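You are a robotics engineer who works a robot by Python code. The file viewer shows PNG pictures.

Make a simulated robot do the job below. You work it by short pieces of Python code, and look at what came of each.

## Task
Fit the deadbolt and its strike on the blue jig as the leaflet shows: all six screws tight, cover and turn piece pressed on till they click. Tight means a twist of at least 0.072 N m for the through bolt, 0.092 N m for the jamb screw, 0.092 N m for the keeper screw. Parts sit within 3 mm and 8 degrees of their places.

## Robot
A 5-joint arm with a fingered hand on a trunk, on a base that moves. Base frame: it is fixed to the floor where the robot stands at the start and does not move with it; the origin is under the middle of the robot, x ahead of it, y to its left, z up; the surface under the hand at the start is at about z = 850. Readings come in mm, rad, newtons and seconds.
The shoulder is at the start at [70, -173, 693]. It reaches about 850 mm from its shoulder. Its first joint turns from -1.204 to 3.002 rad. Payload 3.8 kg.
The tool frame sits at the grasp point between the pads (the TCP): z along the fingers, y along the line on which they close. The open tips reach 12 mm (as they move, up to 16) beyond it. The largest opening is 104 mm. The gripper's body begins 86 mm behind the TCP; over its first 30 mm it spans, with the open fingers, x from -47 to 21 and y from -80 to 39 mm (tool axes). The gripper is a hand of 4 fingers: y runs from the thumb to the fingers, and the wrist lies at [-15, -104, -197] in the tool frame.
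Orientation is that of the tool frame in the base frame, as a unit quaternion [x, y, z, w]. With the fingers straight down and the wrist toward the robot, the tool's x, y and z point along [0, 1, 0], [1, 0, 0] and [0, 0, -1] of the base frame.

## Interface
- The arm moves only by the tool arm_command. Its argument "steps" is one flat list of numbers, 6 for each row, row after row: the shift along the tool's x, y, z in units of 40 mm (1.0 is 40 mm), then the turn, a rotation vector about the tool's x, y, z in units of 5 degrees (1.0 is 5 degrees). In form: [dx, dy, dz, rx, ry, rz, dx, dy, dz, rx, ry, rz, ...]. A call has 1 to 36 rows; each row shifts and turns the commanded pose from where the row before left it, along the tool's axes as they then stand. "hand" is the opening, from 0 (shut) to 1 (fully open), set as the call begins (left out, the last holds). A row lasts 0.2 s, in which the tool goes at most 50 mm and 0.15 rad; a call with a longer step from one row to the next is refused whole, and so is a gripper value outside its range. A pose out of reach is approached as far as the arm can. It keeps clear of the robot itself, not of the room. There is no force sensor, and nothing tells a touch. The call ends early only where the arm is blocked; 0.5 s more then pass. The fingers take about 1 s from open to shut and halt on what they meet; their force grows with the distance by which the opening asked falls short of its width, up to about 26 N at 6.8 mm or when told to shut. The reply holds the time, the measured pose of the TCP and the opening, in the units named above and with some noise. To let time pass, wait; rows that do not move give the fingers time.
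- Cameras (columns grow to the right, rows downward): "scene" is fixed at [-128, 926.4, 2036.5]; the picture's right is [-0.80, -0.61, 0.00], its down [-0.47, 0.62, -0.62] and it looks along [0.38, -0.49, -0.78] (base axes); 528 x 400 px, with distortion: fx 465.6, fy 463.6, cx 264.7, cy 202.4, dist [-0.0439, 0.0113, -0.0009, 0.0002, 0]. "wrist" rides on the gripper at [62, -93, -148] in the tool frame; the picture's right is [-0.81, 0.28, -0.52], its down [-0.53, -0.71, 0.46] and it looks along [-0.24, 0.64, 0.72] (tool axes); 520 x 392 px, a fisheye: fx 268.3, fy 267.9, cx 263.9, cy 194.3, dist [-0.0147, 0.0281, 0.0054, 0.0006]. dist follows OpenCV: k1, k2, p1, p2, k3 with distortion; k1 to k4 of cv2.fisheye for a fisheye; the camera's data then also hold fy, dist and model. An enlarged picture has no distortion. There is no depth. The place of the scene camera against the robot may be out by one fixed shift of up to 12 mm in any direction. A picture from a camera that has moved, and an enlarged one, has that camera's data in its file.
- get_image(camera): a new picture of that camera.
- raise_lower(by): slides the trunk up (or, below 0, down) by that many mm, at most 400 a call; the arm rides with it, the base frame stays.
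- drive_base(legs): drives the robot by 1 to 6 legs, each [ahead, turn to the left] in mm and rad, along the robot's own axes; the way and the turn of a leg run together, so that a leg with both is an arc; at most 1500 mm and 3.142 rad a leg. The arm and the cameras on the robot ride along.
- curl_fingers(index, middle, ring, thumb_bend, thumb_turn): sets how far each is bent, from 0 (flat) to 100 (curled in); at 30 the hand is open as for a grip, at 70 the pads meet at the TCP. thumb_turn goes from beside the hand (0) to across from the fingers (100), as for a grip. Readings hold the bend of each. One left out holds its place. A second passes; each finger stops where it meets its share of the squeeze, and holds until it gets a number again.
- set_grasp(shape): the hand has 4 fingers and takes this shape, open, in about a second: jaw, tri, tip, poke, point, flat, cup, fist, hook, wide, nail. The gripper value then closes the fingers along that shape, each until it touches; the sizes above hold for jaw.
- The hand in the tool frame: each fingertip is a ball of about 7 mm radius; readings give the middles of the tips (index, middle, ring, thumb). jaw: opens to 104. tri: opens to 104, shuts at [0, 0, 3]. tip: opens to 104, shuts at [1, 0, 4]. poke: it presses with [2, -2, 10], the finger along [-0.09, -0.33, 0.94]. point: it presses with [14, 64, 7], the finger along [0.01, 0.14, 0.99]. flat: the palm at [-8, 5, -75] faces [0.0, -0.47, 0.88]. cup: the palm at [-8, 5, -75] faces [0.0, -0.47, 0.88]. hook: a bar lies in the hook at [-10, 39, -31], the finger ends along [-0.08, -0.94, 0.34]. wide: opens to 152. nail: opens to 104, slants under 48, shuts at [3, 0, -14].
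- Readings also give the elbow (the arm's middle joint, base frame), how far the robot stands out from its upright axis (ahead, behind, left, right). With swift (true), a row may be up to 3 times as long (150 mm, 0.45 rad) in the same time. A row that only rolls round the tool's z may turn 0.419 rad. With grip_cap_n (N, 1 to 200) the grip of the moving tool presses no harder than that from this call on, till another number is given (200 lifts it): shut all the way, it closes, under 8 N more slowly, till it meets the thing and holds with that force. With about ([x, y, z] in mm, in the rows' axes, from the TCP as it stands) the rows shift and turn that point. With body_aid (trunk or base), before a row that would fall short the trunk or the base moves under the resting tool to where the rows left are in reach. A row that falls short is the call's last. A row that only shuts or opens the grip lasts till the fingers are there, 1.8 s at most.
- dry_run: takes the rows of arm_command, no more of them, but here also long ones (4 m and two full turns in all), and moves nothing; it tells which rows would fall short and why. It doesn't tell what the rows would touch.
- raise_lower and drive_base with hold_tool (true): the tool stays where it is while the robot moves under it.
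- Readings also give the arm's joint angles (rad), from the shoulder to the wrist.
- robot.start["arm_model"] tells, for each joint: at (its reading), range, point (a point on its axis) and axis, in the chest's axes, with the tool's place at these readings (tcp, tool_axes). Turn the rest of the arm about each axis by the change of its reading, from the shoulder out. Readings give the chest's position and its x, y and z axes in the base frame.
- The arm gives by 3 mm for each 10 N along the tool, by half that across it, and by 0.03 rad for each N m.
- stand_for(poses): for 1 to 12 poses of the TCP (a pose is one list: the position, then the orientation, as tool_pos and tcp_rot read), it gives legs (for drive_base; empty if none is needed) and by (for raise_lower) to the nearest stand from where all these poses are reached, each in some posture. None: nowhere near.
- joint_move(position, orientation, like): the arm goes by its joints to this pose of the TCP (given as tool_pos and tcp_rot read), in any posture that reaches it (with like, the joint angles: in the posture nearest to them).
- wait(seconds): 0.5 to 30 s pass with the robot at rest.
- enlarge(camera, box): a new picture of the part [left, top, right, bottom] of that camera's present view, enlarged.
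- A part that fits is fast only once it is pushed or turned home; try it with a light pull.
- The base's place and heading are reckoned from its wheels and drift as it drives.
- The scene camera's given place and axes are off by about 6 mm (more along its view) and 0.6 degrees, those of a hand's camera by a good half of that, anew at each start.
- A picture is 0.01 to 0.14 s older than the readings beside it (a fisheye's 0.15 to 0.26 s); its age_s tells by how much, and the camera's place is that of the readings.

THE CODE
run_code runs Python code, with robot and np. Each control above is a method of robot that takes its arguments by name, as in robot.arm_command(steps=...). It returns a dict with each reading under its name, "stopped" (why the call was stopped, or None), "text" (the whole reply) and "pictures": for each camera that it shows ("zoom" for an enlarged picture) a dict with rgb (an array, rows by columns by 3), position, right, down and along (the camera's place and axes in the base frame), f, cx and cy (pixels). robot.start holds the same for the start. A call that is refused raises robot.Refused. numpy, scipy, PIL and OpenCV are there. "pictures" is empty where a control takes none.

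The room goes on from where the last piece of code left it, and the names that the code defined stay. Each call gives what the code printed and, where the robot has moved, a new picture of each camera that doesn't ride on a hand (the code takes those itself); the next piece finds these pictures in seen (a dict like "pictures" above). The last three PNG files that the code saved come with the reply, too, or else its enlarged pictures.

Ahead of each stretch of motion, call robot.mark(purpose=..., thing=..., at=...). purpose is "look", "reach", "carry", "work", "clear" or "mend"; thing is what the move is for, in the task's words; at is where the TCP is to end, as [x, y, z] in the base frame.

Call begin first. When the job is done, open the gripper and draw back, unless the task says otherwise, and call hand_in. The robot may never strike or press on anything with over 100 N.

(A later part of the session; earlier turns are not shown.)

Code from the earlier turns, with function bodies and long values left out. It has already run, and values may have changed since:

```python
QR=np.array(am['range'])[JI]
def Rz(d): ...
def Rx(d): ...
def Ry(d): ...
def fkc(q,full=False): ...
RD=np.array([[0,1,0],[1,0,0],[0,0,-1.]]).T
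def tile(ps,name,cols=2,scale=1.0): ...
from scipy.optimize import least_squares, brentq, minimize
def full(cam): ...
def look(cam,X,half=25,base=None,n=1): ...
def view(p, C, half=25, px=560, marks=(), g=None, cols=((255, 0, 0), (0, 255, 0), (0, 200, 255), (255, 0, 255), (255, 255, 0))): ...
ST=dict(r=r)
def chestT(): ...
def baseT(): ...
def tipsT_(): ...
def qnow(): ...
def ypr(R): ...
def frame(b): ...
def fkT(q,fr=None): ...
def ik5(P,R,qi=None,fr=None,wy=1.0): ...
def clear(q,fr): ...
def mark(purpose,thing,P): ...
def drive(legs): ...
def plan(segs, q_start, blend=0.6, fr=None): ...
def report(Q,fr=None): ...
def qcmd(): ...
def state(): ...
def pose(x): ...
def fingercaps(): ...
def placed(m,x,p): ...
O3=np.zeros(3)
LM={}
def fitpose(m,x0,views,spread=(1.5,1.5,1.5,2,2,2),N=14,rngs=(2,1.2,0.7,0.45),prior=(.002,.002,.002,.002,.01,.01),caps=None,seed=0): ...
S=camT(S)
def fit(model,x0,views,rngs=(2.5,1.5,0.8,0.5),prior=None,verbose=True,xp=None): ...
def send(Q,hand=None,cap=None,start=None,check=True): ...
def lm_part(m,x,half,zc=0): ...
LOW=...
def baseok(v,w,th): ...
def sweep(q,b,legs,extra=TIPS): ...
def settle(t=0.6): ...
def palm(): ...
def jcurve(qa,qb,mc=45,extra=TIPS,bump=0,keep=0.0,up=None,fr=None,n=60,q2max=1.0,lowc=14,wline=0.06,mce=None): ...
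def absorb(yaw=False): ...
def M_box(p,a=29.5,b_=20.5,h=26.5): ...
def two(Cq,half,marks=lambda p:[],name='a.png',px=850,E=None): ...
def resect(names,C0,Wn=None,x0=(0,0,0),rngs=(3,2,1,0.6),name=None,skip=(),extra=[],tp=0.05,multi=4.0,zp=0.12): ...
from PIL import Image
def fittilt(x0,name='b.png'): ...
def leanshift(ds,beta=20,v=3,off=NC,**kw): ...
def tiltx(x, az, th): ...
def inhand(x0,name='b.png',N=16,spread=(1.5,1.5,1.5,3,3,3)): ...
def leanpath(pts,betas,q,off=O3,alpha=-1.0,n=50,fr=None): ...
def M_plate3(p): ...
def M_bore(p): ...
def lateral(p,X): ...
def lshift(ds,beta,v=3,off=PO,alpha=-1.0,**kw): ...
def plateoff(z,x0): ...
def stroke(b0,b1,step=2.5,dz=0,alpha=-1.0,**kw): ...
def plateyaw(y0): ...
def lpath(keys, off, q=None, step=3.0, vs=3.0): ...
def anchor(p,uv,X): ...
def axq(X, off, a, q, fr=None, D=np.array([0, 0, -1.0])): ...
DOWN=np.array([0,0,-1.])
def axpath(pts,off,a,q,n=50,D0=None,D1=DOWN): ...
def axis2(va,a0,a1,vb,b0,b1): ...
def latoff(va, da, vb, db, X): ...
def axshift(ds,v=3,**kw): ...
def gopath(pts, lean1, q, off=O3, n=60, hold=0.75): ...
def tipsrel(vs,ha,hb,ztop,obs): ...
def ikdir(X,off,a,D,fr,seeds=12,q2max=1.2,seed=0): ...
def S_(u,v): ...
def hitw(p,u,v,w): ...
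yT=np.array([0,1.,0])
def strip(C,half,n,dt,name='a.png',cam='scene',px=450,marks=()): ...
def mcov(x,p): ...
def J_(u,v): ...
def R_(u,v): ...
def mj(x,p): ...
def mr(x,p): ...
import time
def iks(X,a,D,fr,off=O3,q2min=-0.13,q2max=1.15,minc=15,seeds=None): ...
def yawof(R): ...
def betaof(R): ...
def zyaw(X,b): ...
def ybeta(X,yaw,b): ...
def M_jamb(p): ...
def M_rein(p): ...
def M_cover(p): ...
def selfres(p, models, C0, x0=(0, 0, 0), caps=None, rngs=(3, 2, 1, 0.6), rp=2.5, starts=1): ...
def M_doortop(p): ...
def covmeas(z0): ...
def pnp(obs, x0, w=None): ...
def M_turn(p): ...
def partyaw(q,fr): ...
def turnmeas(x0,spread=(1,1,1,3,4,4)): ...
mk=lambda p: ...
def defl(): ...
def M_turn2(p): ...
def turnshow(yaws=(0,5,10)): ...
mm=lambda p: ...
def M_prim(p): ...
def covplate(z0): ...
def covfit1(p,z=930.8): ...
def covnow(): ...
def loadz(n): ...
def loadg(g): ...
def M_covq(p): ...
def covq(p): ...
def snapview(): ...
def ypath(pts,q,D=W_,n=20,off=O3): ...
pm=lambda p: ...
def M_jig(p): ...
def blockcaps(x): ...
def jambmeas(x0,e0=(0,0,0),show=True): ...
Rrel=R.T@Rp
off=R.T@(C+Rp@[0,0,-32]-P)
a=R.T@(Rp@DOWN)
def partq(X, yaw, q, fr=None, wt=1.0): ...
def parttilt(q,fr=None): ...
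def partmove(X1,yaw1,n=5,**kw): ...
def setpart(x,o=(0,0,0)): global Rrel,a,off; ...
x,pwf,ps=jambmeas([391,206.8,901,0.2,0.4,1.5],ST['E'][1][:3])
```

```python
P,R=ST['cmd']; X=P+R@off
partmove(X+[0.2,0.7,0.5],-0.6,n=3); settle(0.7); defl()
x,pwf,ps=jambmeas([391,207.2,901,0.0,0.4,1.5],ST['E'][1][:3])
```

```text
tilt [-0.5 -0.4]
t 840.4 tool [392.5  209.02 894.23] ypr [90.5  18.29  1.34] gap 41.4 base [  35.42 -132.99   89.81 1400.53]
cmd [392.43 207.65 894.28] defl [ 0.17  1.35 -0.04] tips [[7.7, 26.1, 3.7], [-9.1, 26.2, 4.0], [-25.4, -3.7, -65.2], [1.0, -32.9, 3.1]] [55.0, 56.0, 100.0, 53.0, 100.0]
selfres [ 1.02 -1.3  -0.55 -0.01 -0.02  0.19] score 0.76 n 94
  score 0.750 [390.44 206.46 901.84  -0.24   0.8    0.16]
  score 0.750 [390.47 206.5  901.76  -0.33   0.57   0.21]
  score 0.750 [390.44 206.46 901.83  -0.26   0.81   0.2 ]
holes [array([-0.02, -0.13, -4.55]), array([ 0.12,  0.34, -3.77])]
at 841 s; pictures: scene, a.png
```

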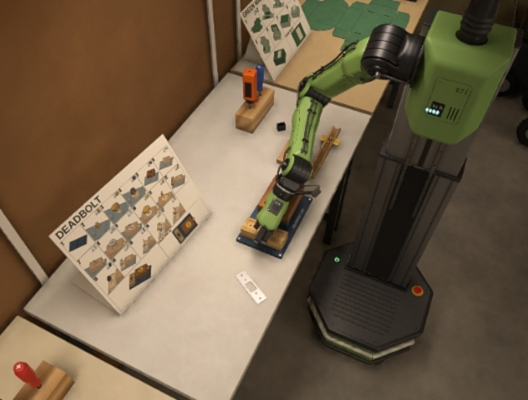

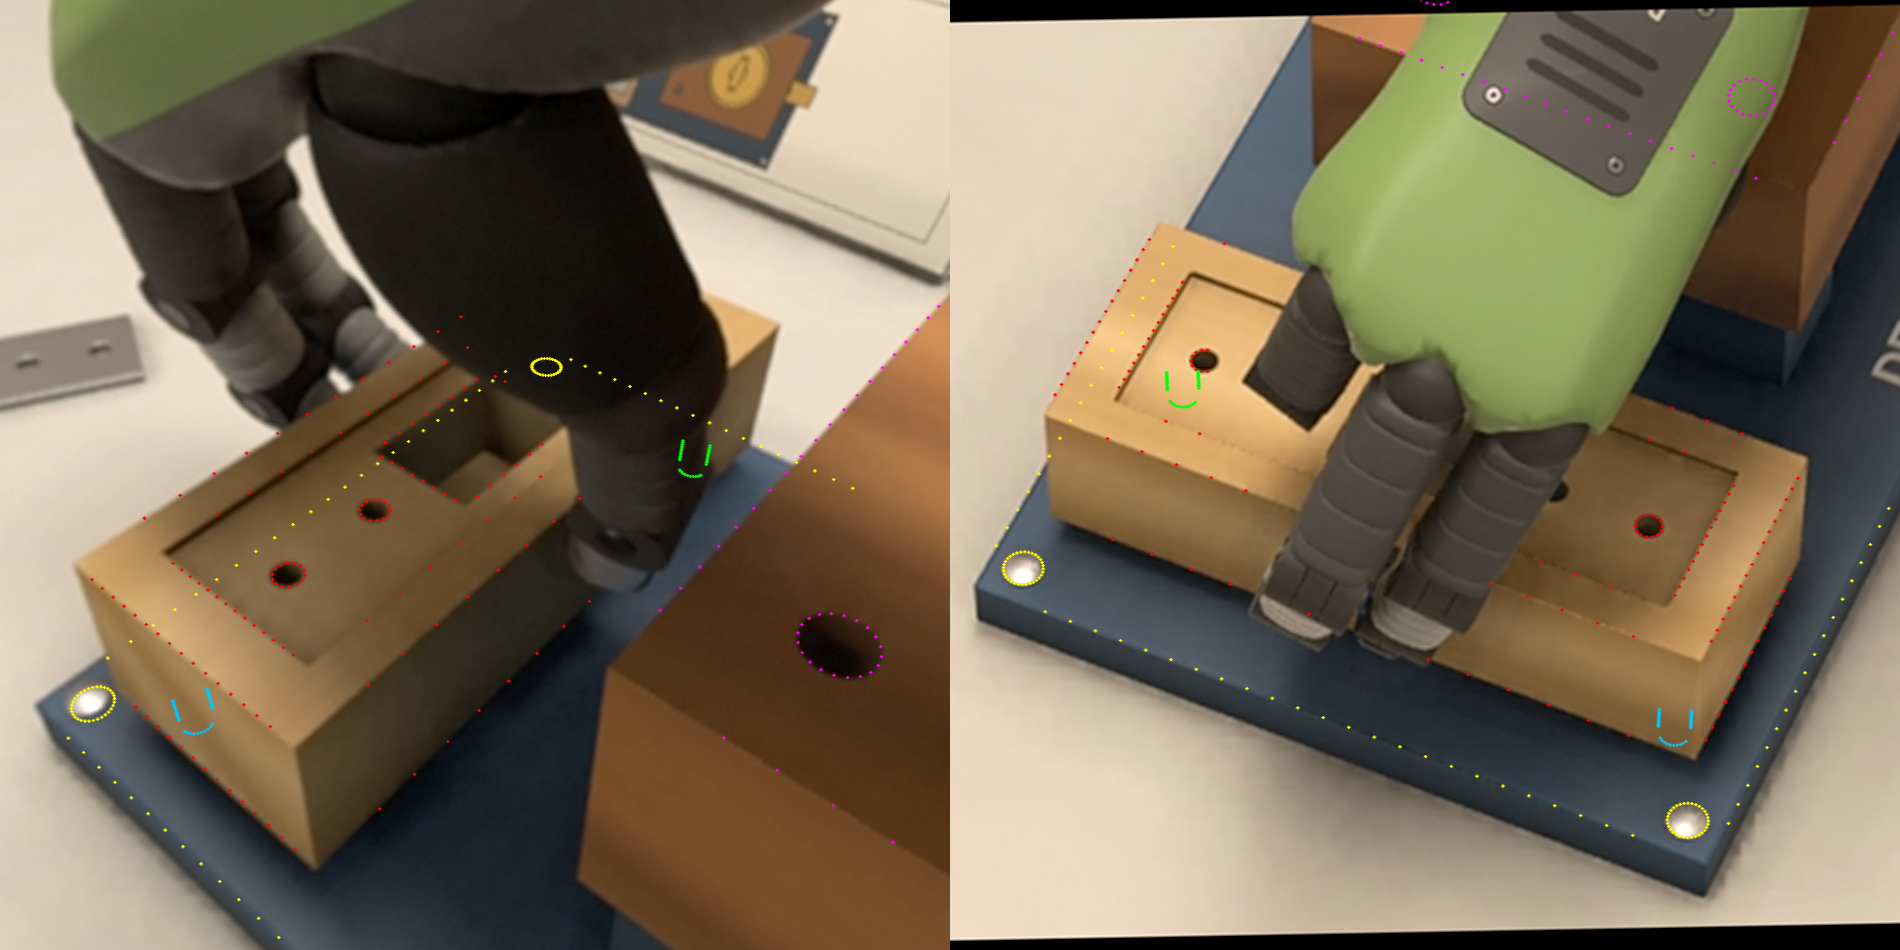

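```python
setpart(x,(0,0,-32))
partmove([390.2,206.8,859.8],-0.1,n=6); settle(0.6); defl()
x,pwf,ps=jambmeas([390.3,206.8,894,0,0,0],ST['E'][1][:3])
```

```text
tilt [0. 0.]
t 842.6 tool [391.48 209.02 886.83] ypr [90.38 18.44  0.52] gap 41.4 base [  36.85 -133.48   89.8  1400.63]
cmd [392.21 207.89 884.23] defl [-0.73  1.13  2.5 ] tips [[7.7, 26.1, 3.7], [-9.1, 26.2, 4.0], [-25.4, -3.7, -65.2], [-0.8, -33.1, 3.1]] [55.0, 56.0, 100.0, 53.0, 100.0]
selfres [-0.02 -0.28 -0.08 -0.   -0.02  0.33] score 0.77 n 83
  score 0.698 [390.28 206.91 894.24  -0.26  -0.22   0.15]
  score 0.698 [390.29 206.92 894.21  -0.25  -0.27   0.13]
  score 0.698 [390.29 206.9  894.21  -0.27  -0.3    0.14]
holes [array([ -0.18,  -0.28, -11.85]), array([ -0.03,   0.25, -11.68])]
at 843 s; pictures: scene, a.png
```

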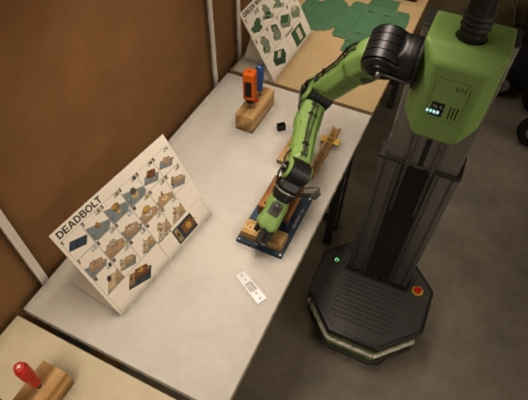

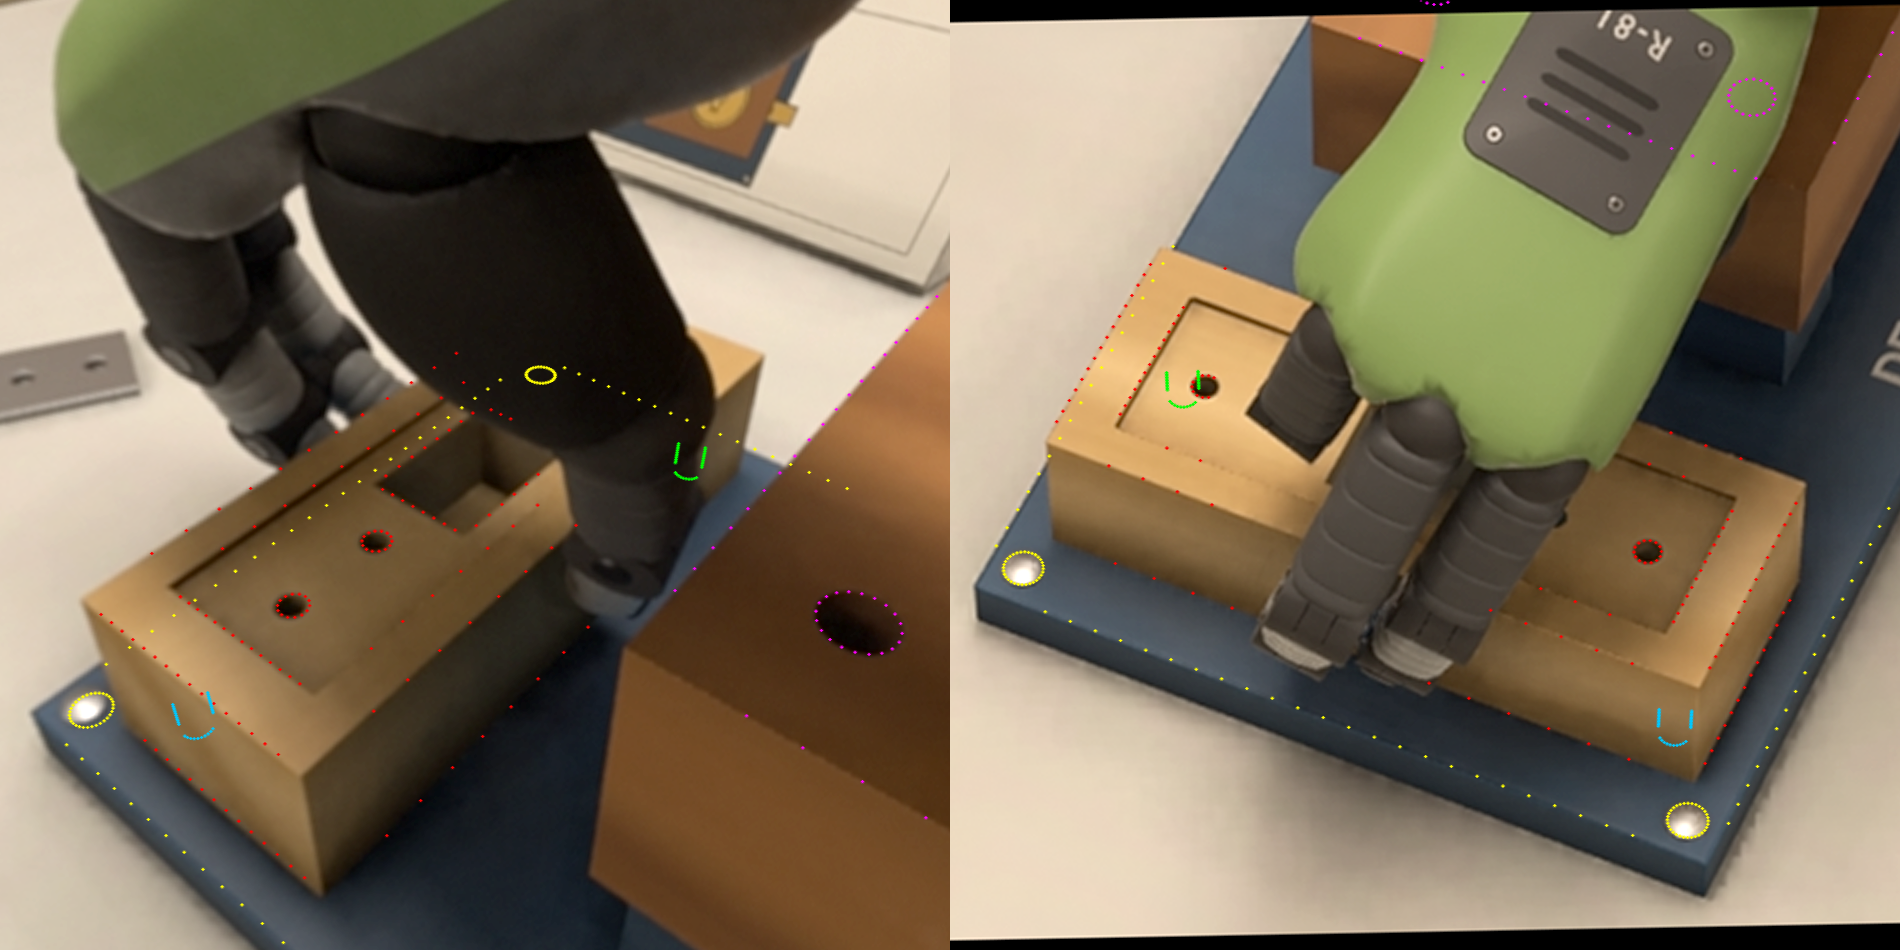

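```python
LOW['jamb']=([323,180,850.],[458,233,895]); JX=np.array([390.3,206.85,894,-0.1,0,0]); LM['jamb']=lm_part(M_jamb,JX,75,-10)
pb=look('scene',[548.3,-271.7,862],30,S,8)
xb=fitpose(M_box,[548.3,-271.7,850,44,0,0],[pb],N=16,prior=(.002,.002,50,.002,50,50),spread=(1,1,0,4,0,0),caps=[])
v=view(pb,[548.3,-271.7,862],28,900,marks=[placed(M_box,xb,pb)[0]]); v2=view(pb,[548.3,-271.7,862],28,900,g=None); v2['rgb']=np.clip(255*(v2['rgb']/255.)**0.45,0,255).astype(np.uint8); tile([v,v2],'a.png',2)
bx,by=baseT()[:2]; XB=np.r_[xb[:2],872]; XJ=np.array([390.3,206.8,905.])
for h in (1300,1400,1480):
    print(h,'pick w',[(th,round(float(ybeta(XB,xb[3]-90,[bx,by,th,h])),1)) for th in (-50,-40,-30,-20,-10,0,10)])
    print(h,'pick l',[(th,round(float(ybeta(XB,xb[3],[bx,by,th,h])),1)) for th in (0,10,20,30,40,50,60,70)])
    print(h,'place',[(th,round(float(ybeta(XJ,90,[bx,by,th,h])),1)) for th in (90,95,100,103,106,110)])
```

```text
score 0.706 [ 546.44 -272.38  850.     42.18    0.     -0.  ]
  score 0.705 [ 546.43 -272.39  850.     42.08    0.     -0.  ]
  score 0.705 [ 546.48 -272.36  850.     42.26   -0.      0.  ]
1300 pick w [(-50, nan), (-40, nan), (-30, nan), (-20, nan), (-10, nan), (0, 55.1), (10, nan)]
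1300 pick l [(0, -33.1), (10, -34.9), (20, -34.7), (30, -31.8), (40, nan), (50, nan), (60, nan), (70, nan)]
1300 place [(90, -26.3), (95, -23.7), (100, nan), (103, nan), (106, nan), (110, nan)]
1400 pick w [(-50, nan), (-40, nan), (-30, nan), (-20, nan), (-10, nan), (0, 55.3), (10, nan)]
1400 pick l [(0, -35.2), (10, -33.5), (20, -31.3), (30, -27.6), (40, -19.1), (50, nan), (60, nan), (70, nan)]
1400 place [(90, -19.3), (95, -16.0), (100, nan), (103, nan), (106, nan), (110, nan)]
1480 pick w [(-50, nan), (-40, nan), (-30, nan), (-20, nan), (-10, nan), (0, 55.2), (10, nan)]
1480 pick l [(0, -36.2), (10, -32.9), (20, -29.7), (30, -25.9), (40, -20.1), (50, -9.3), (60, nan), (70, nan)]
1480 place [(90, -16.5), (95, -13.9), (100, -9.6), (103, -5.1), (106, 3.2), (110, 19.3)]
at 843 s; pictures: a.png
```

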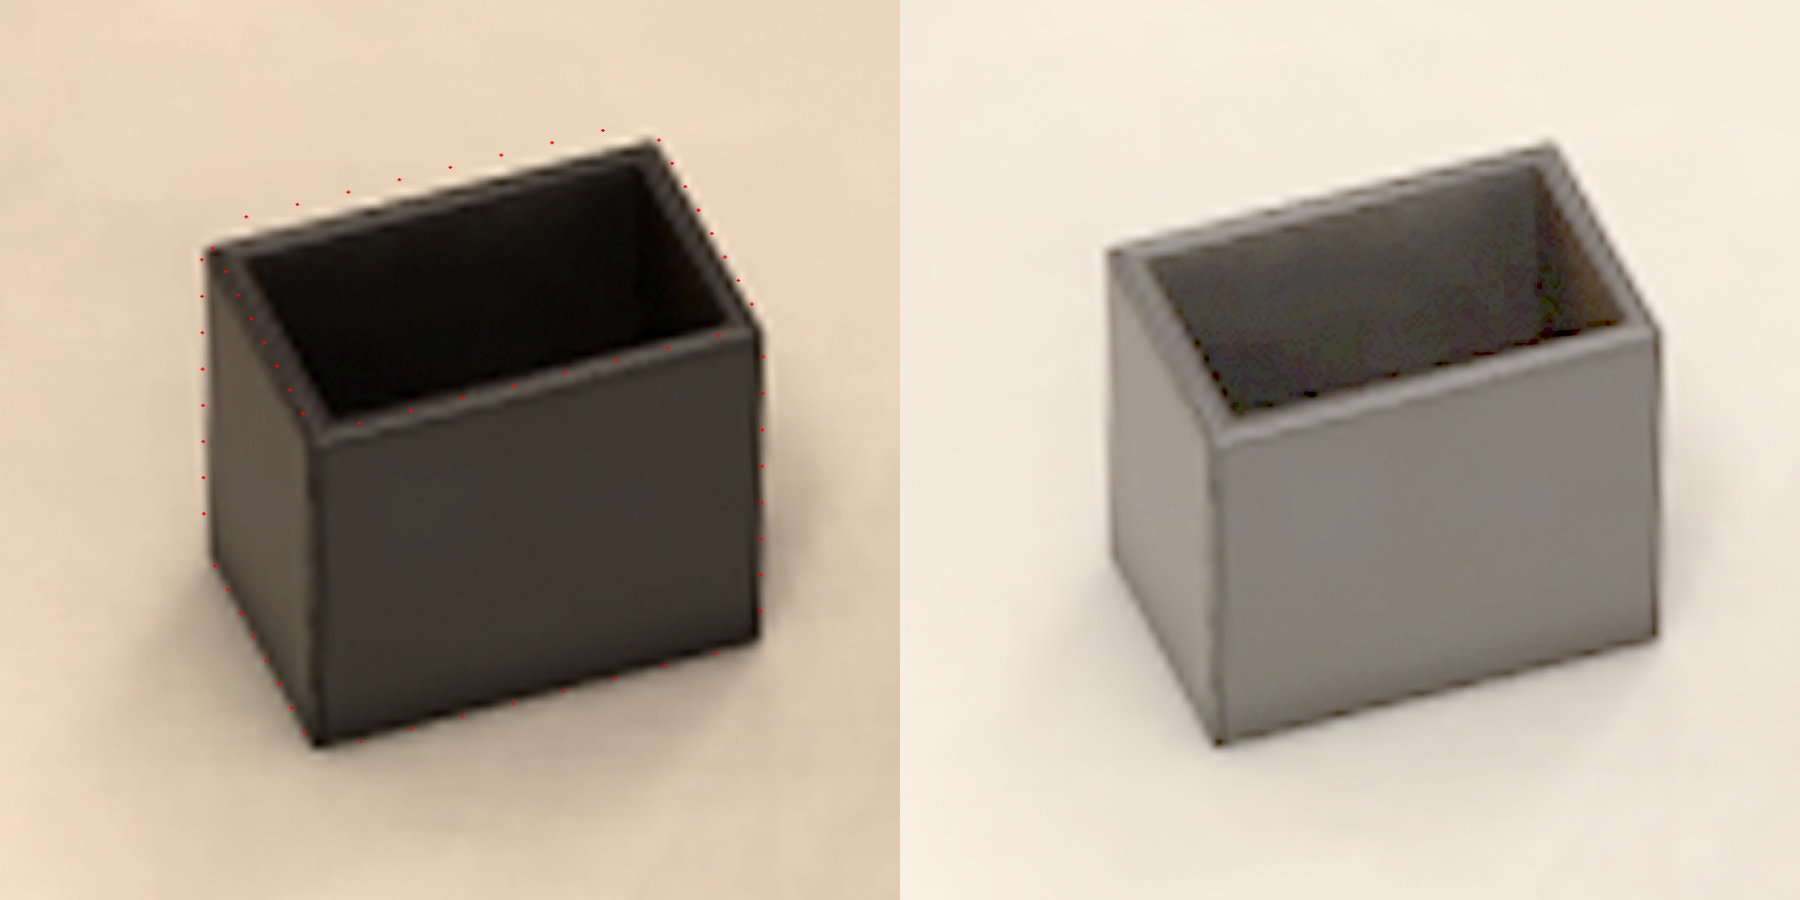

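```python
q=qnow(); P_,R_,pts,ax=fkc(q,True); print(np.round([R_.T@a_ for a_ in ax],3)); print(np.round([R_.T@(p_-P_) for p_ in pts],1)); P_,R_,pts,ax=fkc(np.zeros(5),True); print(np.round(pts,1),np.round(ax,3),P_,R_.round(2))
def M_boxd(p,d): return M_box(p,*d)
def modb(x,p): return placed(lambda p_:M_box(p_,*x[3:6]),[x[0],x[1],850,x[2],0,0],p)
xd=fit(modb,[546.4,-272.4,42.2,29.3,20,24],[pb],(2,1,0.6)); v=view(pb,[548.3,-271.7,862],28,900,marks=[modb(xd,pb)[0]]); tile([v],'a.png',1)
```

```text
[[-0.946 -0.012  0.323]
 [-0.143 -0.88  -0.452]
 [-0.949  0.252 -0.19 ]
 [-0.949  0.252 -0.19 ]
 [-0.     0.602  0.799]]
[[  77.1 -267.9 -570.2]
 [  11.6 -268.7 -547.8]
 [ -79.6 -378.9 -238.6]
 [ -15.  -104.4 -197.2]
 [ -15.   -71.3 -153.3]]
[[  70.  -100.3    0.1]
 [  70.  -169.5    0.1]
 [  99.6 -169.5 -339.4]
 [  70.  -169.5 -622.9]
 [  70.  -169.5 -677.9]] [[ 0. -1.  0.]
 [-1. -0. -0.]
 [ 0. -1. -0.]
 [ 0. -1. -0.]
 [ 0.  0. -1.]] [  34.754 -154.459 -843.202] [[ 0.   0.8 -0.6]
 [ 1.   0.   0. ]
 [ 0.  -0.6 -0.8]]
fit [ 546.12 -272.02   41.91   29.64   19.47   25.64] med 0.034
at 843 s; pictures: a.png
```

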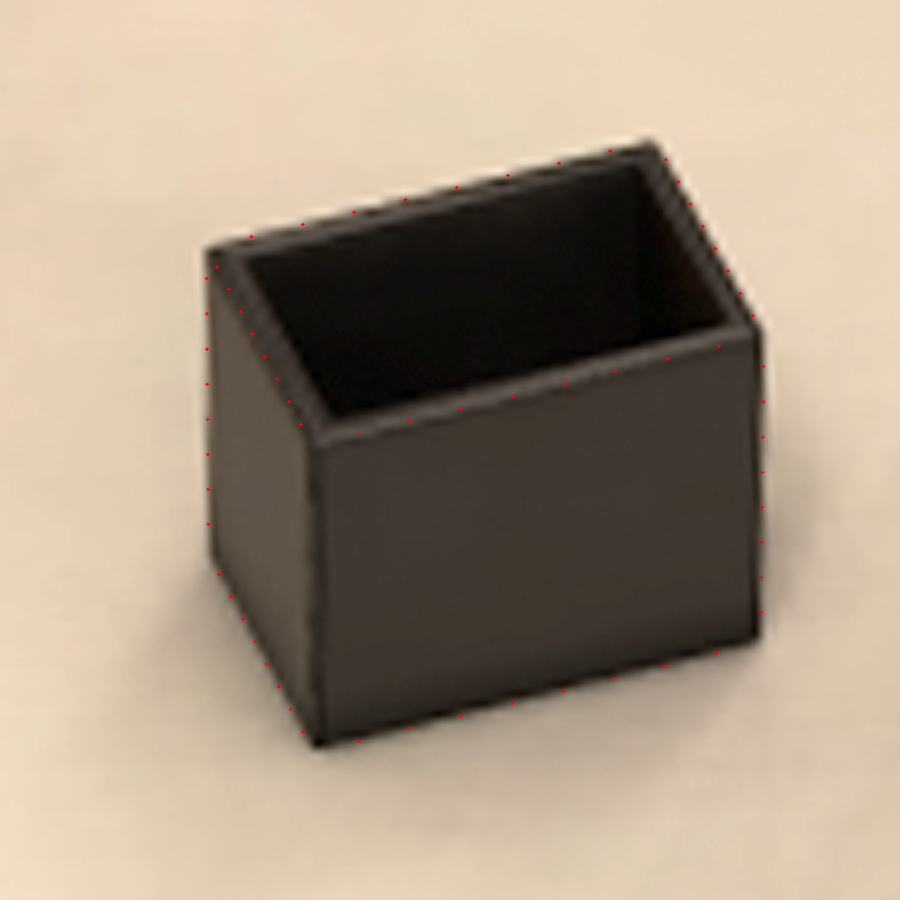

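```python
def iks2(X,a,D,fr,off=O3,q2min=-0.13,q2max=1.2,minc=15):
    out=[]; lo=QR[:,0]+0.03; hi=QR[:,1]-0.03; lo=lo.copy(); hi=hi.copy(); lo[1]=q2min; hi[1]=q2max; X=np.asarray(X,float)
    def f(q):
        P,R=fkT(q,fr); return np.r_[P+R@off-X,(R@a-D)*100]
    for s0 in ([0.1,0.1,1.9,-1.3,0],[0.3,0.6,1.2,-1.3,0.8],[0.6,0.1,1.2,-1.9,2.7],[0.6,0.1,1.2,-1.9,-2.7],[0.3,0.5,1.5,-1.8,1.9]):
        s=least_squares(f,np.clip(s0,lo+0.01,hi-0.01),bounds=(lo,hi),max_nfev=25)
        if s.cost<0.1 and all(abs(s.x-o).max()>0.1 for o in out) and clear(s.x,fr)[0]>minc: out.append(s.x)
    return out
def adir(b_,al): return (RD@Ry(b_)@Rx(al)).T@DOWN
print(adir(-20,0),adir(0,10))
t0=time.time(); XB=np.array([546.2,-272.1,873]); XJ=np.array([390.3,206.8,917.])
def hyaw(R): return np.degrees(np.arctan2(R[1,1],R[0,1]))
for al in (0,12):
  for b_ in (-20,0,20,35):
    a_=adir(b_,al); row=[]
    for X,ths in ((XB,(-10,0,10,20,30,40,50,60)),(XJ,(50,60,70,80,90,100,105))):
        o=[]
        for th in ths:
            fr=frame([bx,by,th,1470]); o.append((th,[int(hyaw(fkT(s,fr)[1])) for s in iks2(X,a_,DOWN,fr)]))
        row.append([k for k in o if k[1]])
    print('al',al,'be',b_,'\n   pick',row[0],'\n   place',row[1])
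print(time.time()-t0)
```

```text
[0.342 0.    0.94 ] [0.    0.174 0.985]
al 0 be -20 
   pick [(0, [28]), (10, [28]), (20, [29]), (30, [32]), (40, [42, -89]), (50, [-54]), (60, [-25])] 
   place [(60, [89]), (70, [89]), (80, [90]), (90, [95]), (100, [114]), (105, [-4])]
al 0 be 0 
   pick [(0, [2]), (10, [0]), (20, [-1]), (30, [-1]), (40, [4]), (50, [-61]), (60, [-37])] 
   place [(60, [62]), (70, [60]), (80, [59]), (90, [60]), (100, [75, -36]), (105, [-15])]
al 0 be 20 
   pick [(0, [-24]), (10, [-24]), (20, [-22]), (30, [-18]), (40, [-6]), (50, [15, -110]), (60, [-82])] 
   place [(60, [35]), (70, [36, -134]), (80, [38]), (90, [46]), (100, [68]), (105, [84])]
al 0 be 35 
   pick [(0, [-37]), (10, [-34]), (20, [-29]), (30, [-20]), (40, [-6]), (50, [-144]), (60, [-118])] 
   place [(60, [22]), (70, [26]), (80, [33]), (90, [46]), (100, [66]), (105, [77])]
al 12 be -20 
   pick [(0, [39]), (10, [34]), (20, [29]), (30, [23]), (40, [-48]), (60, [23])] 
   place [(60, [100, -89]), (70, [95]), (80, [90]), (90, [84, -22]), (100, [23])]
al 12 be 0 
   pick [(20, [-18]), (30, [-38])] 
   place [(60, [64, -126]), (70, [53]), (80, [41]), (90, [16, -30])]
al 12 be 20 
   pick [(0, [-32]), (10, [-36]), (20, [-40]), (30, [-44]), (40, [-47, -124]), (50, [-31, -61]), (60, [-57])] 
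   place [(60, [27, -155]), (70, [23, -141]), (80, [19]), (90, [16]), (100, [18, -58]), (105, [40, -26])]
al 12 be 35 
   pick [(0, [-44]), (10, [-43]), (20, [-41]), (30, [-35]), (40, [-22, -166]), (50, [-137]), (60, [-110])] 
   place [(60, [15]), (70, [16]), (80, [20, -141]), (90, [29]), (100, [51]), (105, [64])]
17.00155544281006
at 843 s; pictures: none, as the robot has not moved
```

```python
def yall(X,yaw,b):
    fr=frame(b); return [(round(float(betaof(fkT(s,fr)[1])),1),s.round(2),clear(s,fr)) for s in iks2(X,yT,Rz(yaw)[:,0],fr) if (fkT(s,fr)[1].T@DOWN)[2]>0.5]
for h in (1400,1440,1480):
    for th in (45,50,55,60,65):
        print(h,th,'pick',yall(XB,-48.1,[bx,by,th,h]),'place',yall(XJ,90,[bx,by,th,h]))
```

```text
1400 45 pick [(-13.7, array([-0.28,  0.63,  1.76, -1.76,  1.64]), (30, 'tab'))] place []
1400 50 pick [] place []
1400 55 pick [] place []
1400 60 pick [] place [(-19.6, array([-0.08, -0.1 ,  1.92, -1.13, -0.68]), (113, 'table'))]
1400 65 pick [] place [(-20.7, array([-0.12,  0.  ,  1.96, -1.11, -0.56]), (112, 'table'))]
1440 45 pick [] place []
1440 50 pick [(-23.0, array([-0.24,  0.6 ,  1.53, -1.74,  1.59]), (17, 'tab'))] place []
1440 55 pick [] place []
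1440 60 pick [] place [(-20.2, array([-0.09, -0.09,  1.79, -0.98, -0.68]), (113, 'table'))]
1440 65 pick [] place [(-20.7, array([-0.13,  0.  ,  1.83, -0.97, -0.56]), (112, 'table'))]
1480 45 pick [] place []
1480 50 pick [] place []
1480 55 pick [] place []
1480 60 pick [] place [(-20.6, array([-0.09, -0.08,  1.64, -0.83, -0.68]), (113, 'table'))]
1480 65 pick [] place [(-20.7, array([-0.13,  0.  ,  1.69, -0.83, -0.56]), (112, 'table'))]
at 843 s; pictures: none, as the robot has not moved
```

```python
def ydir(yaw,al): return Rz(yaw)@np.array([np.cos(np.radians(al)),0,-np.sin(np.radians(al))])   # tool y for wrist pitch alpha
print(adir(0,-4.5), ydir(0,-4.5)@DOWN)
def yall2(X,yaw,al,b,minc=15):
    fr=frame(b); return [(round(float(betaof(fkT(s,fr)[1])),1),round(float(s[1]),2),round(float(s[4]),1)) for s in iks2(X,yT,ydir(yaw,al),fr,minc=minc) if (fkT(s,fr)[1].T@DOWN)[2]>0.5]
XR=np.array([355.67,367.67,843.]); XRJ=np.array([390.3,206.8,887.])
for h in (1400,1440,1480):
    for th in (90,95,100,103,106):
        b=[bx,by,th,h]; print(h,th,baseok(bx,by,th),'rein pick',yall2(XR,61.45,-4.5,b),'place',yall2(XRJ,90,-4.5,b),'box',yall2([390.3,206.8,912],90,0,b))
for h in (1400,1440,1480):
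    print(h,[(th,yall2(XB,-48.1,0,[bx,by,th,h])) for th in (38,41,44,47,50)])
```

```text
[ 0.    -0.078  0.997] -0.07845909572784494
1400 90 True rein pick [(5.7, 0.32, 0.6)] place [(-14.6, 0.64, 0.5)] box [(-19.6, 0.63, 0.4)]
1400 95 True rein pick [(5.1, 0.41, 0.8)] place [(-7.4, 0.85, 0.8)] box [(-16.3, 0.83, 0.7)]
1400 100 True rein pick [(4.7, 0.51, 0.9)] place [(24.4, 1.08, 1.5)] box []
1400 103 True rein pick [(4.8, 0.57, 1.0)] place [] box []
1400 106 False rein pick [(5.2, 0.63, 1.2)] place [] box []
1440 90 True rein pick [(7.1, 0.29, 0.6)] place [(-13.9, 0.55, 0.4)] box [(-17.9, 0.56, 0.3)]
1440 95 True rein pick [(7.1, 0.38, 0.8)] place [(-9.0, 0.69, 0.6)] box [(-15.0, 0.7, 0.6)]
1440 100 True rein pick [(7.5, 0.47, 0.9)] place [(1.6, 0.86, 1.0)] box [(-7.5, 0.91, 1.0)]
1440 103 True rein pick [(8.2, 0.52, 1.0)] place [(14.3, 0.94, 1.3)] box [(19.1, 1.09, 1.5)]
1440 106 False rein pick [(9.7, 0.58, 1.1)] place [(25.0, 0.93, 1.4)] box []
1480 90 True rein pick [(8.2, 0.27, 0.6)] place [(-13.4, 0.47, 0.3)] box [(-16.6, 0.49, 0.3)]
1480 95 True rein pick [(8.6, 0.34, 0.7)] place [(-9.5, 0.58, 0.5)] box [(-14.0, 0.6, 0.5)]
1480 100 True rein pick [(9.5, 0.42, 0.9)] place [(-3.5, 0.69, 0.8)] box [(-9.5, 0.73, 0.7)]
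1480 103 True rein pick [(10.6, 0.47, 1.0)] place [(2.1, 0.75, 0.9)] box [(-4.4, 0.82, 0.9)]
1480 106 False rein pick [(12.3, 0.51, 1.1)] place [(9.7, 0.8, 1.1)] box [(6.0, 0.92, 1.2)]
1400 [(38, []), (41, []), (44, [(-4.8, 0.66, 1.8)]), (47, [(-22.6, 0.62, 1.5)]), (50, [])]
1440 [(38, []), (41, []), (44, []), (47, []), (50, [(-23.0, 0.6, 1.6)])]
1480 [(38, []), (41, []), (44, []), (47, []), (50, [])]
at 843 s; pictures: none, as the robot has not moved
```

```python
mark('clear','jamb block',[400,215,1005]); P,R=ST['cmd']; q=ik5(P,R,qnow()); b=baseT()
frp=frame([b[0],b[1],45.7,b[3]]); DB=Rz(-48.1)[:,0]
qg=iks2([546.2,-272.1,873],yT,DB,frp)[0]; print(qg,betaof(fkT(qg,frp)[1]))
qpre=axq(np.array([546.2,-272.1,915]),O3,yT,qg,frp,D=DB); print(qpre,betaof(fkT(qpre,frp)[1]),clear(qpre,frp))
a=R.T@DOWN; off=O3
Qu=axpath([P+[0,0,25],P+[0,3,60],P+[12,12,125]],O3,a,q,n=30); report(Qu)
TP3=[(0,36,0,16),(0,-36,0,12),(0,0,0,10)]
sweep(Qu[-1],b,[(0,45.7-b[2])],extra=TP3); print(fkT(Qu[-1],frp)[0],Qu[-1])
Qc=jcurve(Qu[-1],qpre,fr=frp,extra=TP3,mc=35); Qq=plan([(Qc,36)],Qu[-1]); report(Qq,frp)
print(np.array([np.r_[fkT(q_,frp)[0],ypr(fkT(q_,frp)[1]),clear(q_,frp)[0]] for q_ in Qq]).round(0))
```

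```text
[-0.258  0.627  1.725 -1.796  1.598] -17.057246882490563
[-0.194  0.654  1.778 -1.997  1.479] -24.194691941524834 (25, 'drv')
rows 30 clear (85, 'table') end [ 404.2  219.9 1009.2] [64.64 16.72 -7.81] [-0.29  0.68  2.31 -1.63  0.67]
sweep (100, 'leaflet2') low 35 end [  36.8 -133.4   45.7 1400.5]
[ 546.538 -135.401 1009.318] [-0.289  0.685  2.311 -1.625  0.665]
rows 14 clear (24, 'drv') end [ 546.3 -271.9  914.5] [-47.8  -16.78 -16.45] [-0.19  0.65  1.78 -2.    1.48]
[[ 547. -139. 1007.   19.    6.  -17.  105.]
 [ 548. -147. 1001.   15.    4.  -18.   94.]
 [ 548. -158.  994.   10.    1.  -18.   80.]
 [ 548. -171.  985.    4.   -1.  -18.   66.]
 [ 547. -183.  976.   -1.   -4.  -18.   53.]
 [ 546. -195.  967.   -7.   -6.  -18.   42.]
 [ 545. -207.  958.  -13.   -8.  -18.   33.]
 [ 545. -219.  950.  -19.  -10.  -17.   27.]
 [ 545. -231.  941.  -25.  -11.  -17.   25.]
 [ 545. -243.  933.  -31.  -13.  -17.   24.]
 [ 545. -254.  926.  -37.  -14.  -17.   24.]
 [ 546. -263.  920.  -42.  -15.  -17.   24.]
 [ 546. -269.  916.  -46.  -16.  -16.   25.]
 [ 546. -272.  914.  -48.  -17.  -16.   25.]]
at 843 s; pictures: none, as the robot has not moved
```

```python
for z in (873,885,900,915):
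    s=axq(np.array([546.2,-272.1,z]),O3,yT,qg,frp,D=DB); print(z,s.round(2),round(betaof(fkT(s,frp)[1]),1),clear(s,frp))
axshift([[0,0,2.5]],hand=56/104); settle(0.5)
q=ik5(*ST['cmd'],qnow()); P,R=ST['cmd']
Qu=axpath([P+[0,0.5,23],P+[0,3,58],P+[12,12,122]],O3,a,q,n=30)
Q=plan([(Qu[:8],14),(Qu[8:],32)],q); send(Q)
ps=look('scene',[390.3,206.8,885],80,S,6)
JX=fitpose(M_jamb,JX,[ps],N=6,prior=(.002,.002,50,.002,50,50),spread=(.5,.5,0,.5,0,0),caps=fingercaps()+palm()); LM['jamb']=lm_part(M_jamb,JX,75,-10)
mark('reach','dust box',[546.2,-272.1,873]); drive([(0,45.7-baseT()[2])]); q=qcmd(); state()
ps=look('scene',[390.3,206.8,885],80,S,8)
JX=fitpose(M_jamb,JX,[ps],N=6,prior=(.002,.002,50,.002,50,50),spread=(.5,.5,0,.5,0,0),caps=[]); LM['jamb']=lm_part(M_jamb,JX,75,-10)
tile([view(ps,[390.3,206.8,885],76,1400,marks=[placed(M_jamb,JX,ps)[0]])],'a.png',1)
```

```text
873 [-0.26  0.63  1.73 -1.8   1.6 ] -17.1 (26, 'tab')
885 [-0.22  0.63  1.72 -1.87  1.54] -20.6 (21, 'tab')
900 [-0.19  0.64  1.73 -1.96  1.48] -24.1 (19, 'tab')
915 [-0.19  0.65  1.78 -2.    1.48] -24.2 (25, 'drv')
t 843.9 tool [391.52 207.69 886.13] ypr [90.28 18.53  0.15] gap 47.0 base [  36.79 -133.27   89.81 1400.43]
t 846.8 tool [ 402.35  220.62 1008.83] ypr [64.66 16.75 -7.68] gap 57.3 base [  36.72 -133.15   89.8  1400.53]
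  score 0.794 [390.37 206.67 894.    -0.02   0.     0.  ]
  score 0.794 [390.37 206.67 894.    -0.02   0.     0.  ]
  score 0.794 [390.37 206.67 894.    -0.03   0.     0.  ]
base [  36.893 -133.285   46.684 1400.535]
t 849.3 tool [ 545.36 -127.16 1007.73] ypr [ 21.62   7.   -17.02] gap 57.3 base [  36.89 -133.28   46.68 1400.53]
  score 0.832 [390.28 206.57 894.     0.01   0.     0.  ]
  score 0.832 [390.28 206.57 894.     0.01   0.     0.  ]
  score 0.832 [390.27 206.57 894.     0.     0.     0.  ]
at 849 s; pictures: scene, a.png
```

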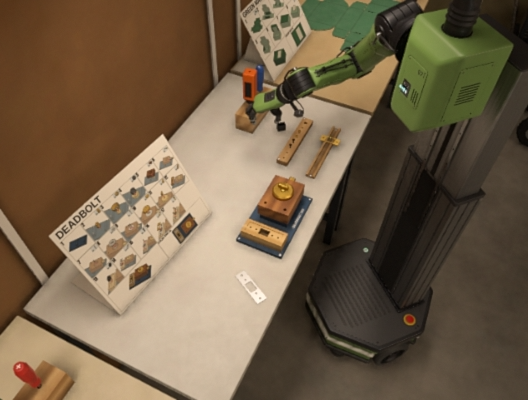

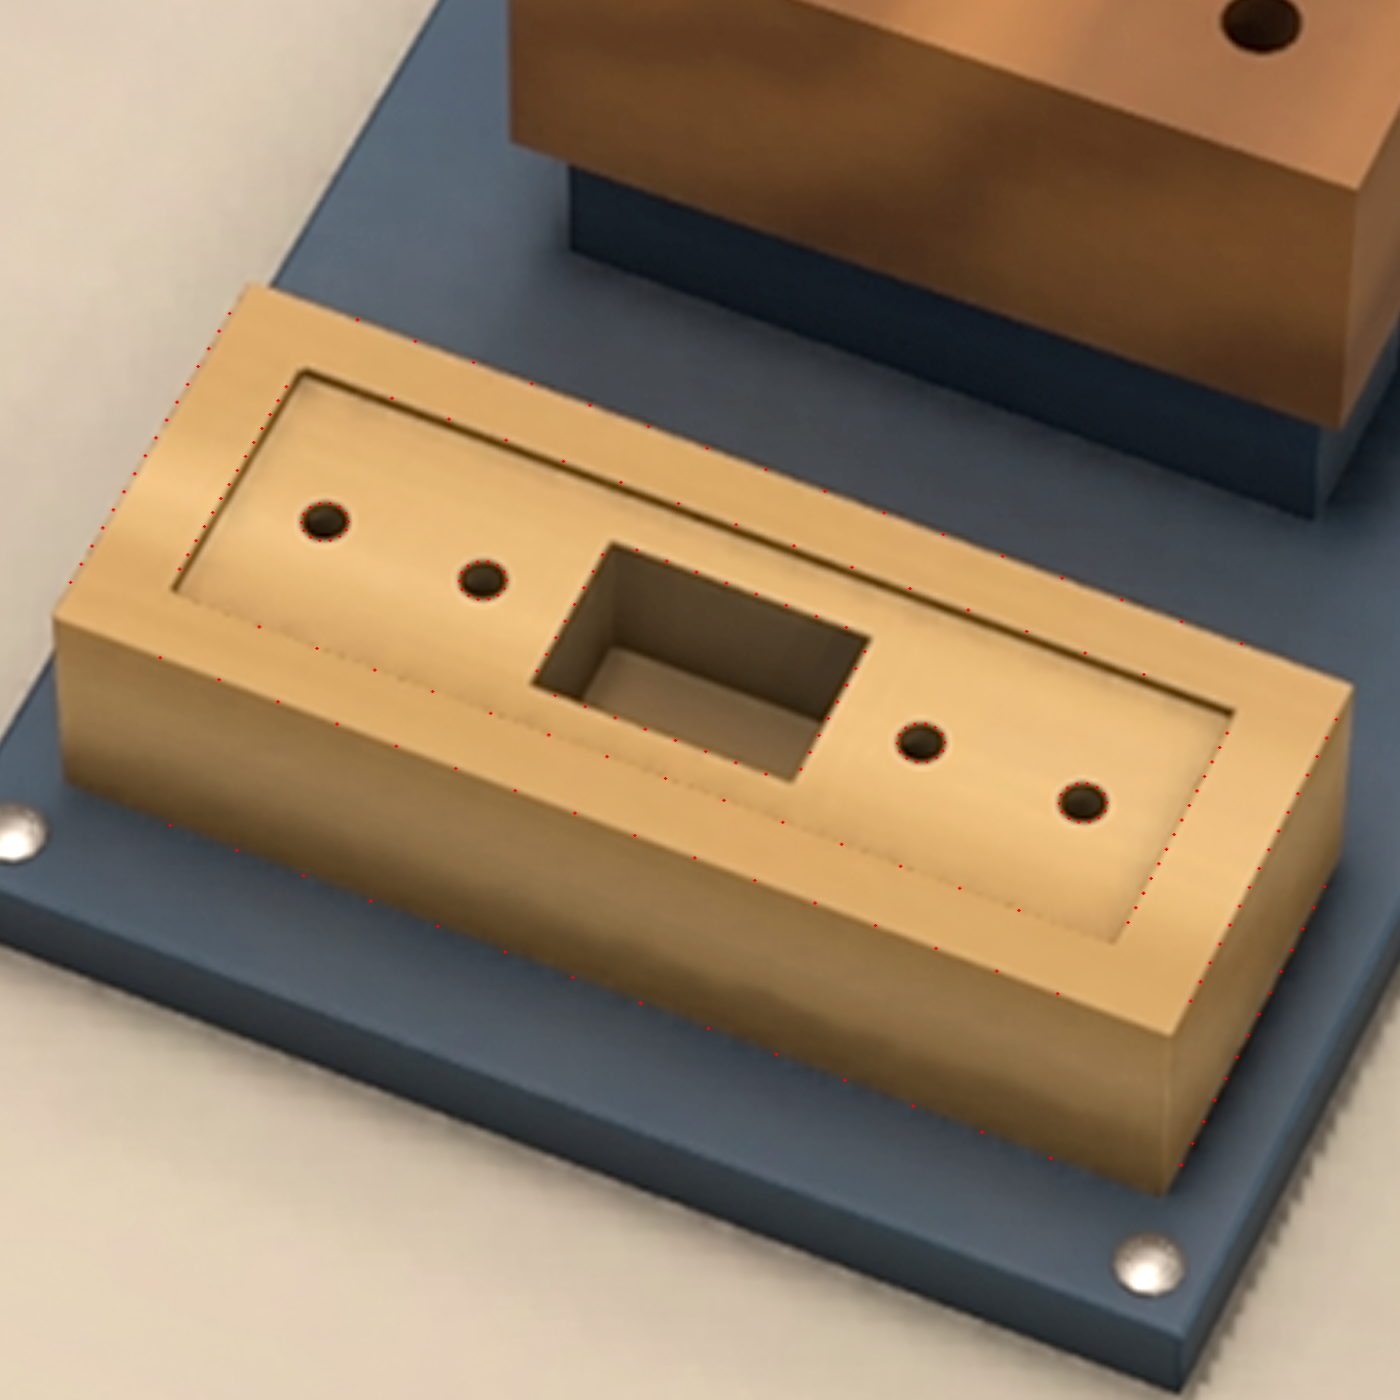

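```python
BD=(29.64,19.47,25.64); M_bx=lambda p:M_box(p,*BD); XBX=np.array([546.12,-272.02,850,41.91,0,0]); LM['box']=lm_part(M_bx,XBX,24,12)
fr=chestT(); qg=axq(np.array([546.2,-272.1,873]),O3,yT,qg,fr,D=DB); print(qg,betaof(fkT(qg,fr)[1]),clear(qg,fr))
qpre=axq(np.array([544,-268,906]),O3,yT,qg,fr,D=Rz(-42)[:,0]); print(qpre,betaof(fkT(qpre,fr)[1]),clear(qpre,fr))
Qc=jcurve(q,qpre,extra=TP3,mc=35); Q=plan([(Qc,32)],q); report(Q)
print(np.array([np.r_[fkT(q_)[0],ypr(fkT(q_)[1]),clear(q_,fr)[0]] for q_ in Q]).round(0))
```

```text
[-0.228  0.623  1.681 -1.844  1.55 ] -21.27197110704727 (20, 'tab')
[-0.248  0.661  1.804 -1.927  1.449] -24.048771611506947 (20, 'tab')
rows 14 clear (20, 'tab') end [ 544. -268.  906.] [-42.   -15.62 -17.35] [-0.25  0.66  1.8  -1.93  1.45]
[[ 545. -131. 1006.   20.    6.  -17.  113.]
 [ 546. -140.  999.   16.    4.  -18.  102.]
 [ 546. -151.  991.   12.    1.  -18.   88.]
 [ 546. -163.  982.    6.   -1.  -19.   75.]
 [ 546. -175.  973.    1.   -3.  -19.   62.]
 [ 546. -187.  965.   -4.   -6.  -19.   50.]
 [ 546. -198.  956.   -9.   -8.  -19.   39.]
 [ 546. -210.  948.  -15.   -9.  -19.   30.]
 [ 546. -222.  939.  -20.  -11.  -19.   24.]
 [ 545. -233.  931.  -26.  -12.  -18.   22.]
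 [ 545. -245.  923.  -31.  -14.  -18.   23.]
 [ 545. -256.  915.  -36.  -15.  -18.   22.]
 [ 544. -264.  909.  -40.  -15.  -17.   20.]
 [ 544. -268.  906.  -42.  -16.  -17.   20.]]
at 849 s; pictures: none, as the robot has not moved
```

```python
Wn=full('wrist'); Image.fromarray(Wn['rgb']).resize((1040,784)).save('b.png')
ST['E']=resect(['box','rkA','rkB','rkC','bs2','ks2','keeper'],[520,-230,870],name='a.png',multi=5.0)
```

```text
resect [ 0.09  2.63  0.46  0.06  0.05 -0.11] scores [0.73, 0.73, 0.73, 0.67] {'box': 0.8, 'rkA': 0.64, 'ks2': 0.76}
at 849 s; pictures: b.png, a.png
```

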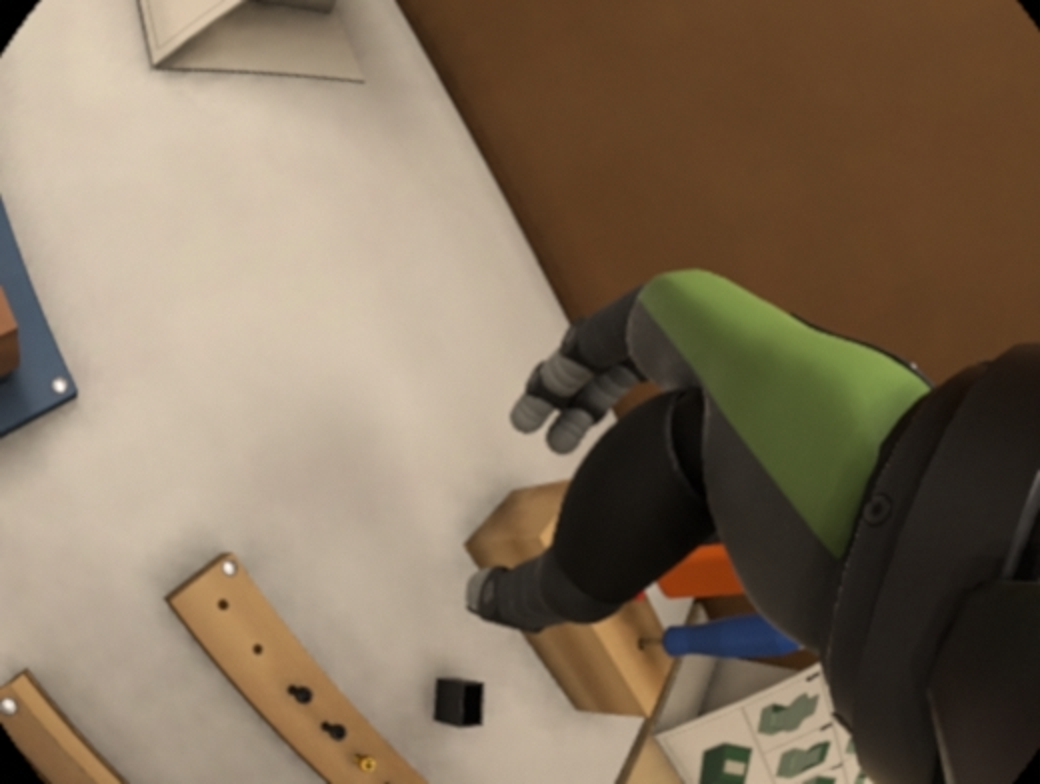

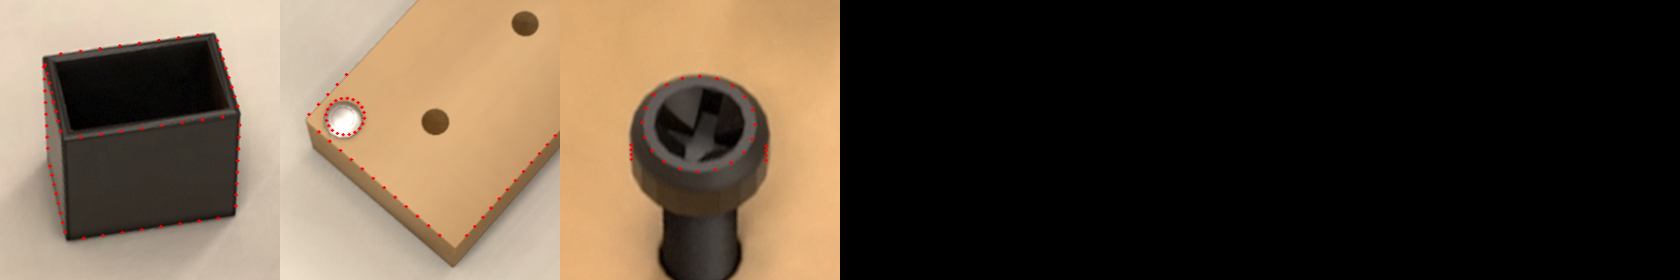

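```python
absorb(); q=ik5(*ST['cmd'],qnow()); fr=chestT()
qg=axq(np.array([546.2,-272.1,873]),O3,yT,qg,fr,D=DB); print(qg,betaof(fkT(qg,fr)[1]),clear(qg,fr))
qpre=axq(np.array([544,-269,900]),O3,yT,qg,fr,D=Rz(-43)[:,0])
Qc=jcurve(q,qpre,extra=TP3,mc=35); Q=plan([(Qc,32)],q); report(Q); send(Q,hand=44/104); settle(0.6); defl()
ST['E']=resect(['box','rkA','rkB','rkC','bs2','ks2','keeper'],[540,-270,865],name='b.png',multi=3.0)
vs=two([546.2,-272.1,880],45,px=900,marks=lambda p:[LM['box']['m'](p)[0],tipsT_()[[0,1,3]]])
```

```text
[-0.232  0.622  1.692 -1.839  1.562] -20.38675594402463 (21, 'tab')
rows 14 clear (20, 'tab') end [ 544. -269.  900.] [-43.   -15.17 -16.27] [-0.25  0.65  1.79 -1.91  1.48]
t 852.5 tool [ 543.85 -267.66  900.08] ypr [-42.99 -15.19 -16.23] gap 44.0 base [  36.26 -136.12   46.73 1398.88]
cmd [ 544. -269.  900.] defl [0.04 1.3  0.38] tips [[8.8, 29.7, 3.7], [-8.2, 29.6, 2.6], [-24.5, -6.5, -55.4], [-0.6, -29.6, 3.2]] [53.0, 53.0, 95.0, 54.0, 100.0]
resect [ 1.89 -3.5  -0.67 -0.   -0.06 -0.1 ] scores [0.57, 0.57, 0.57, 0.57] {'box': 0.76, 'rkB': 0.51, 'bs2': 0.45}
at 853 s; pictures: scene, b.png, a.png
```

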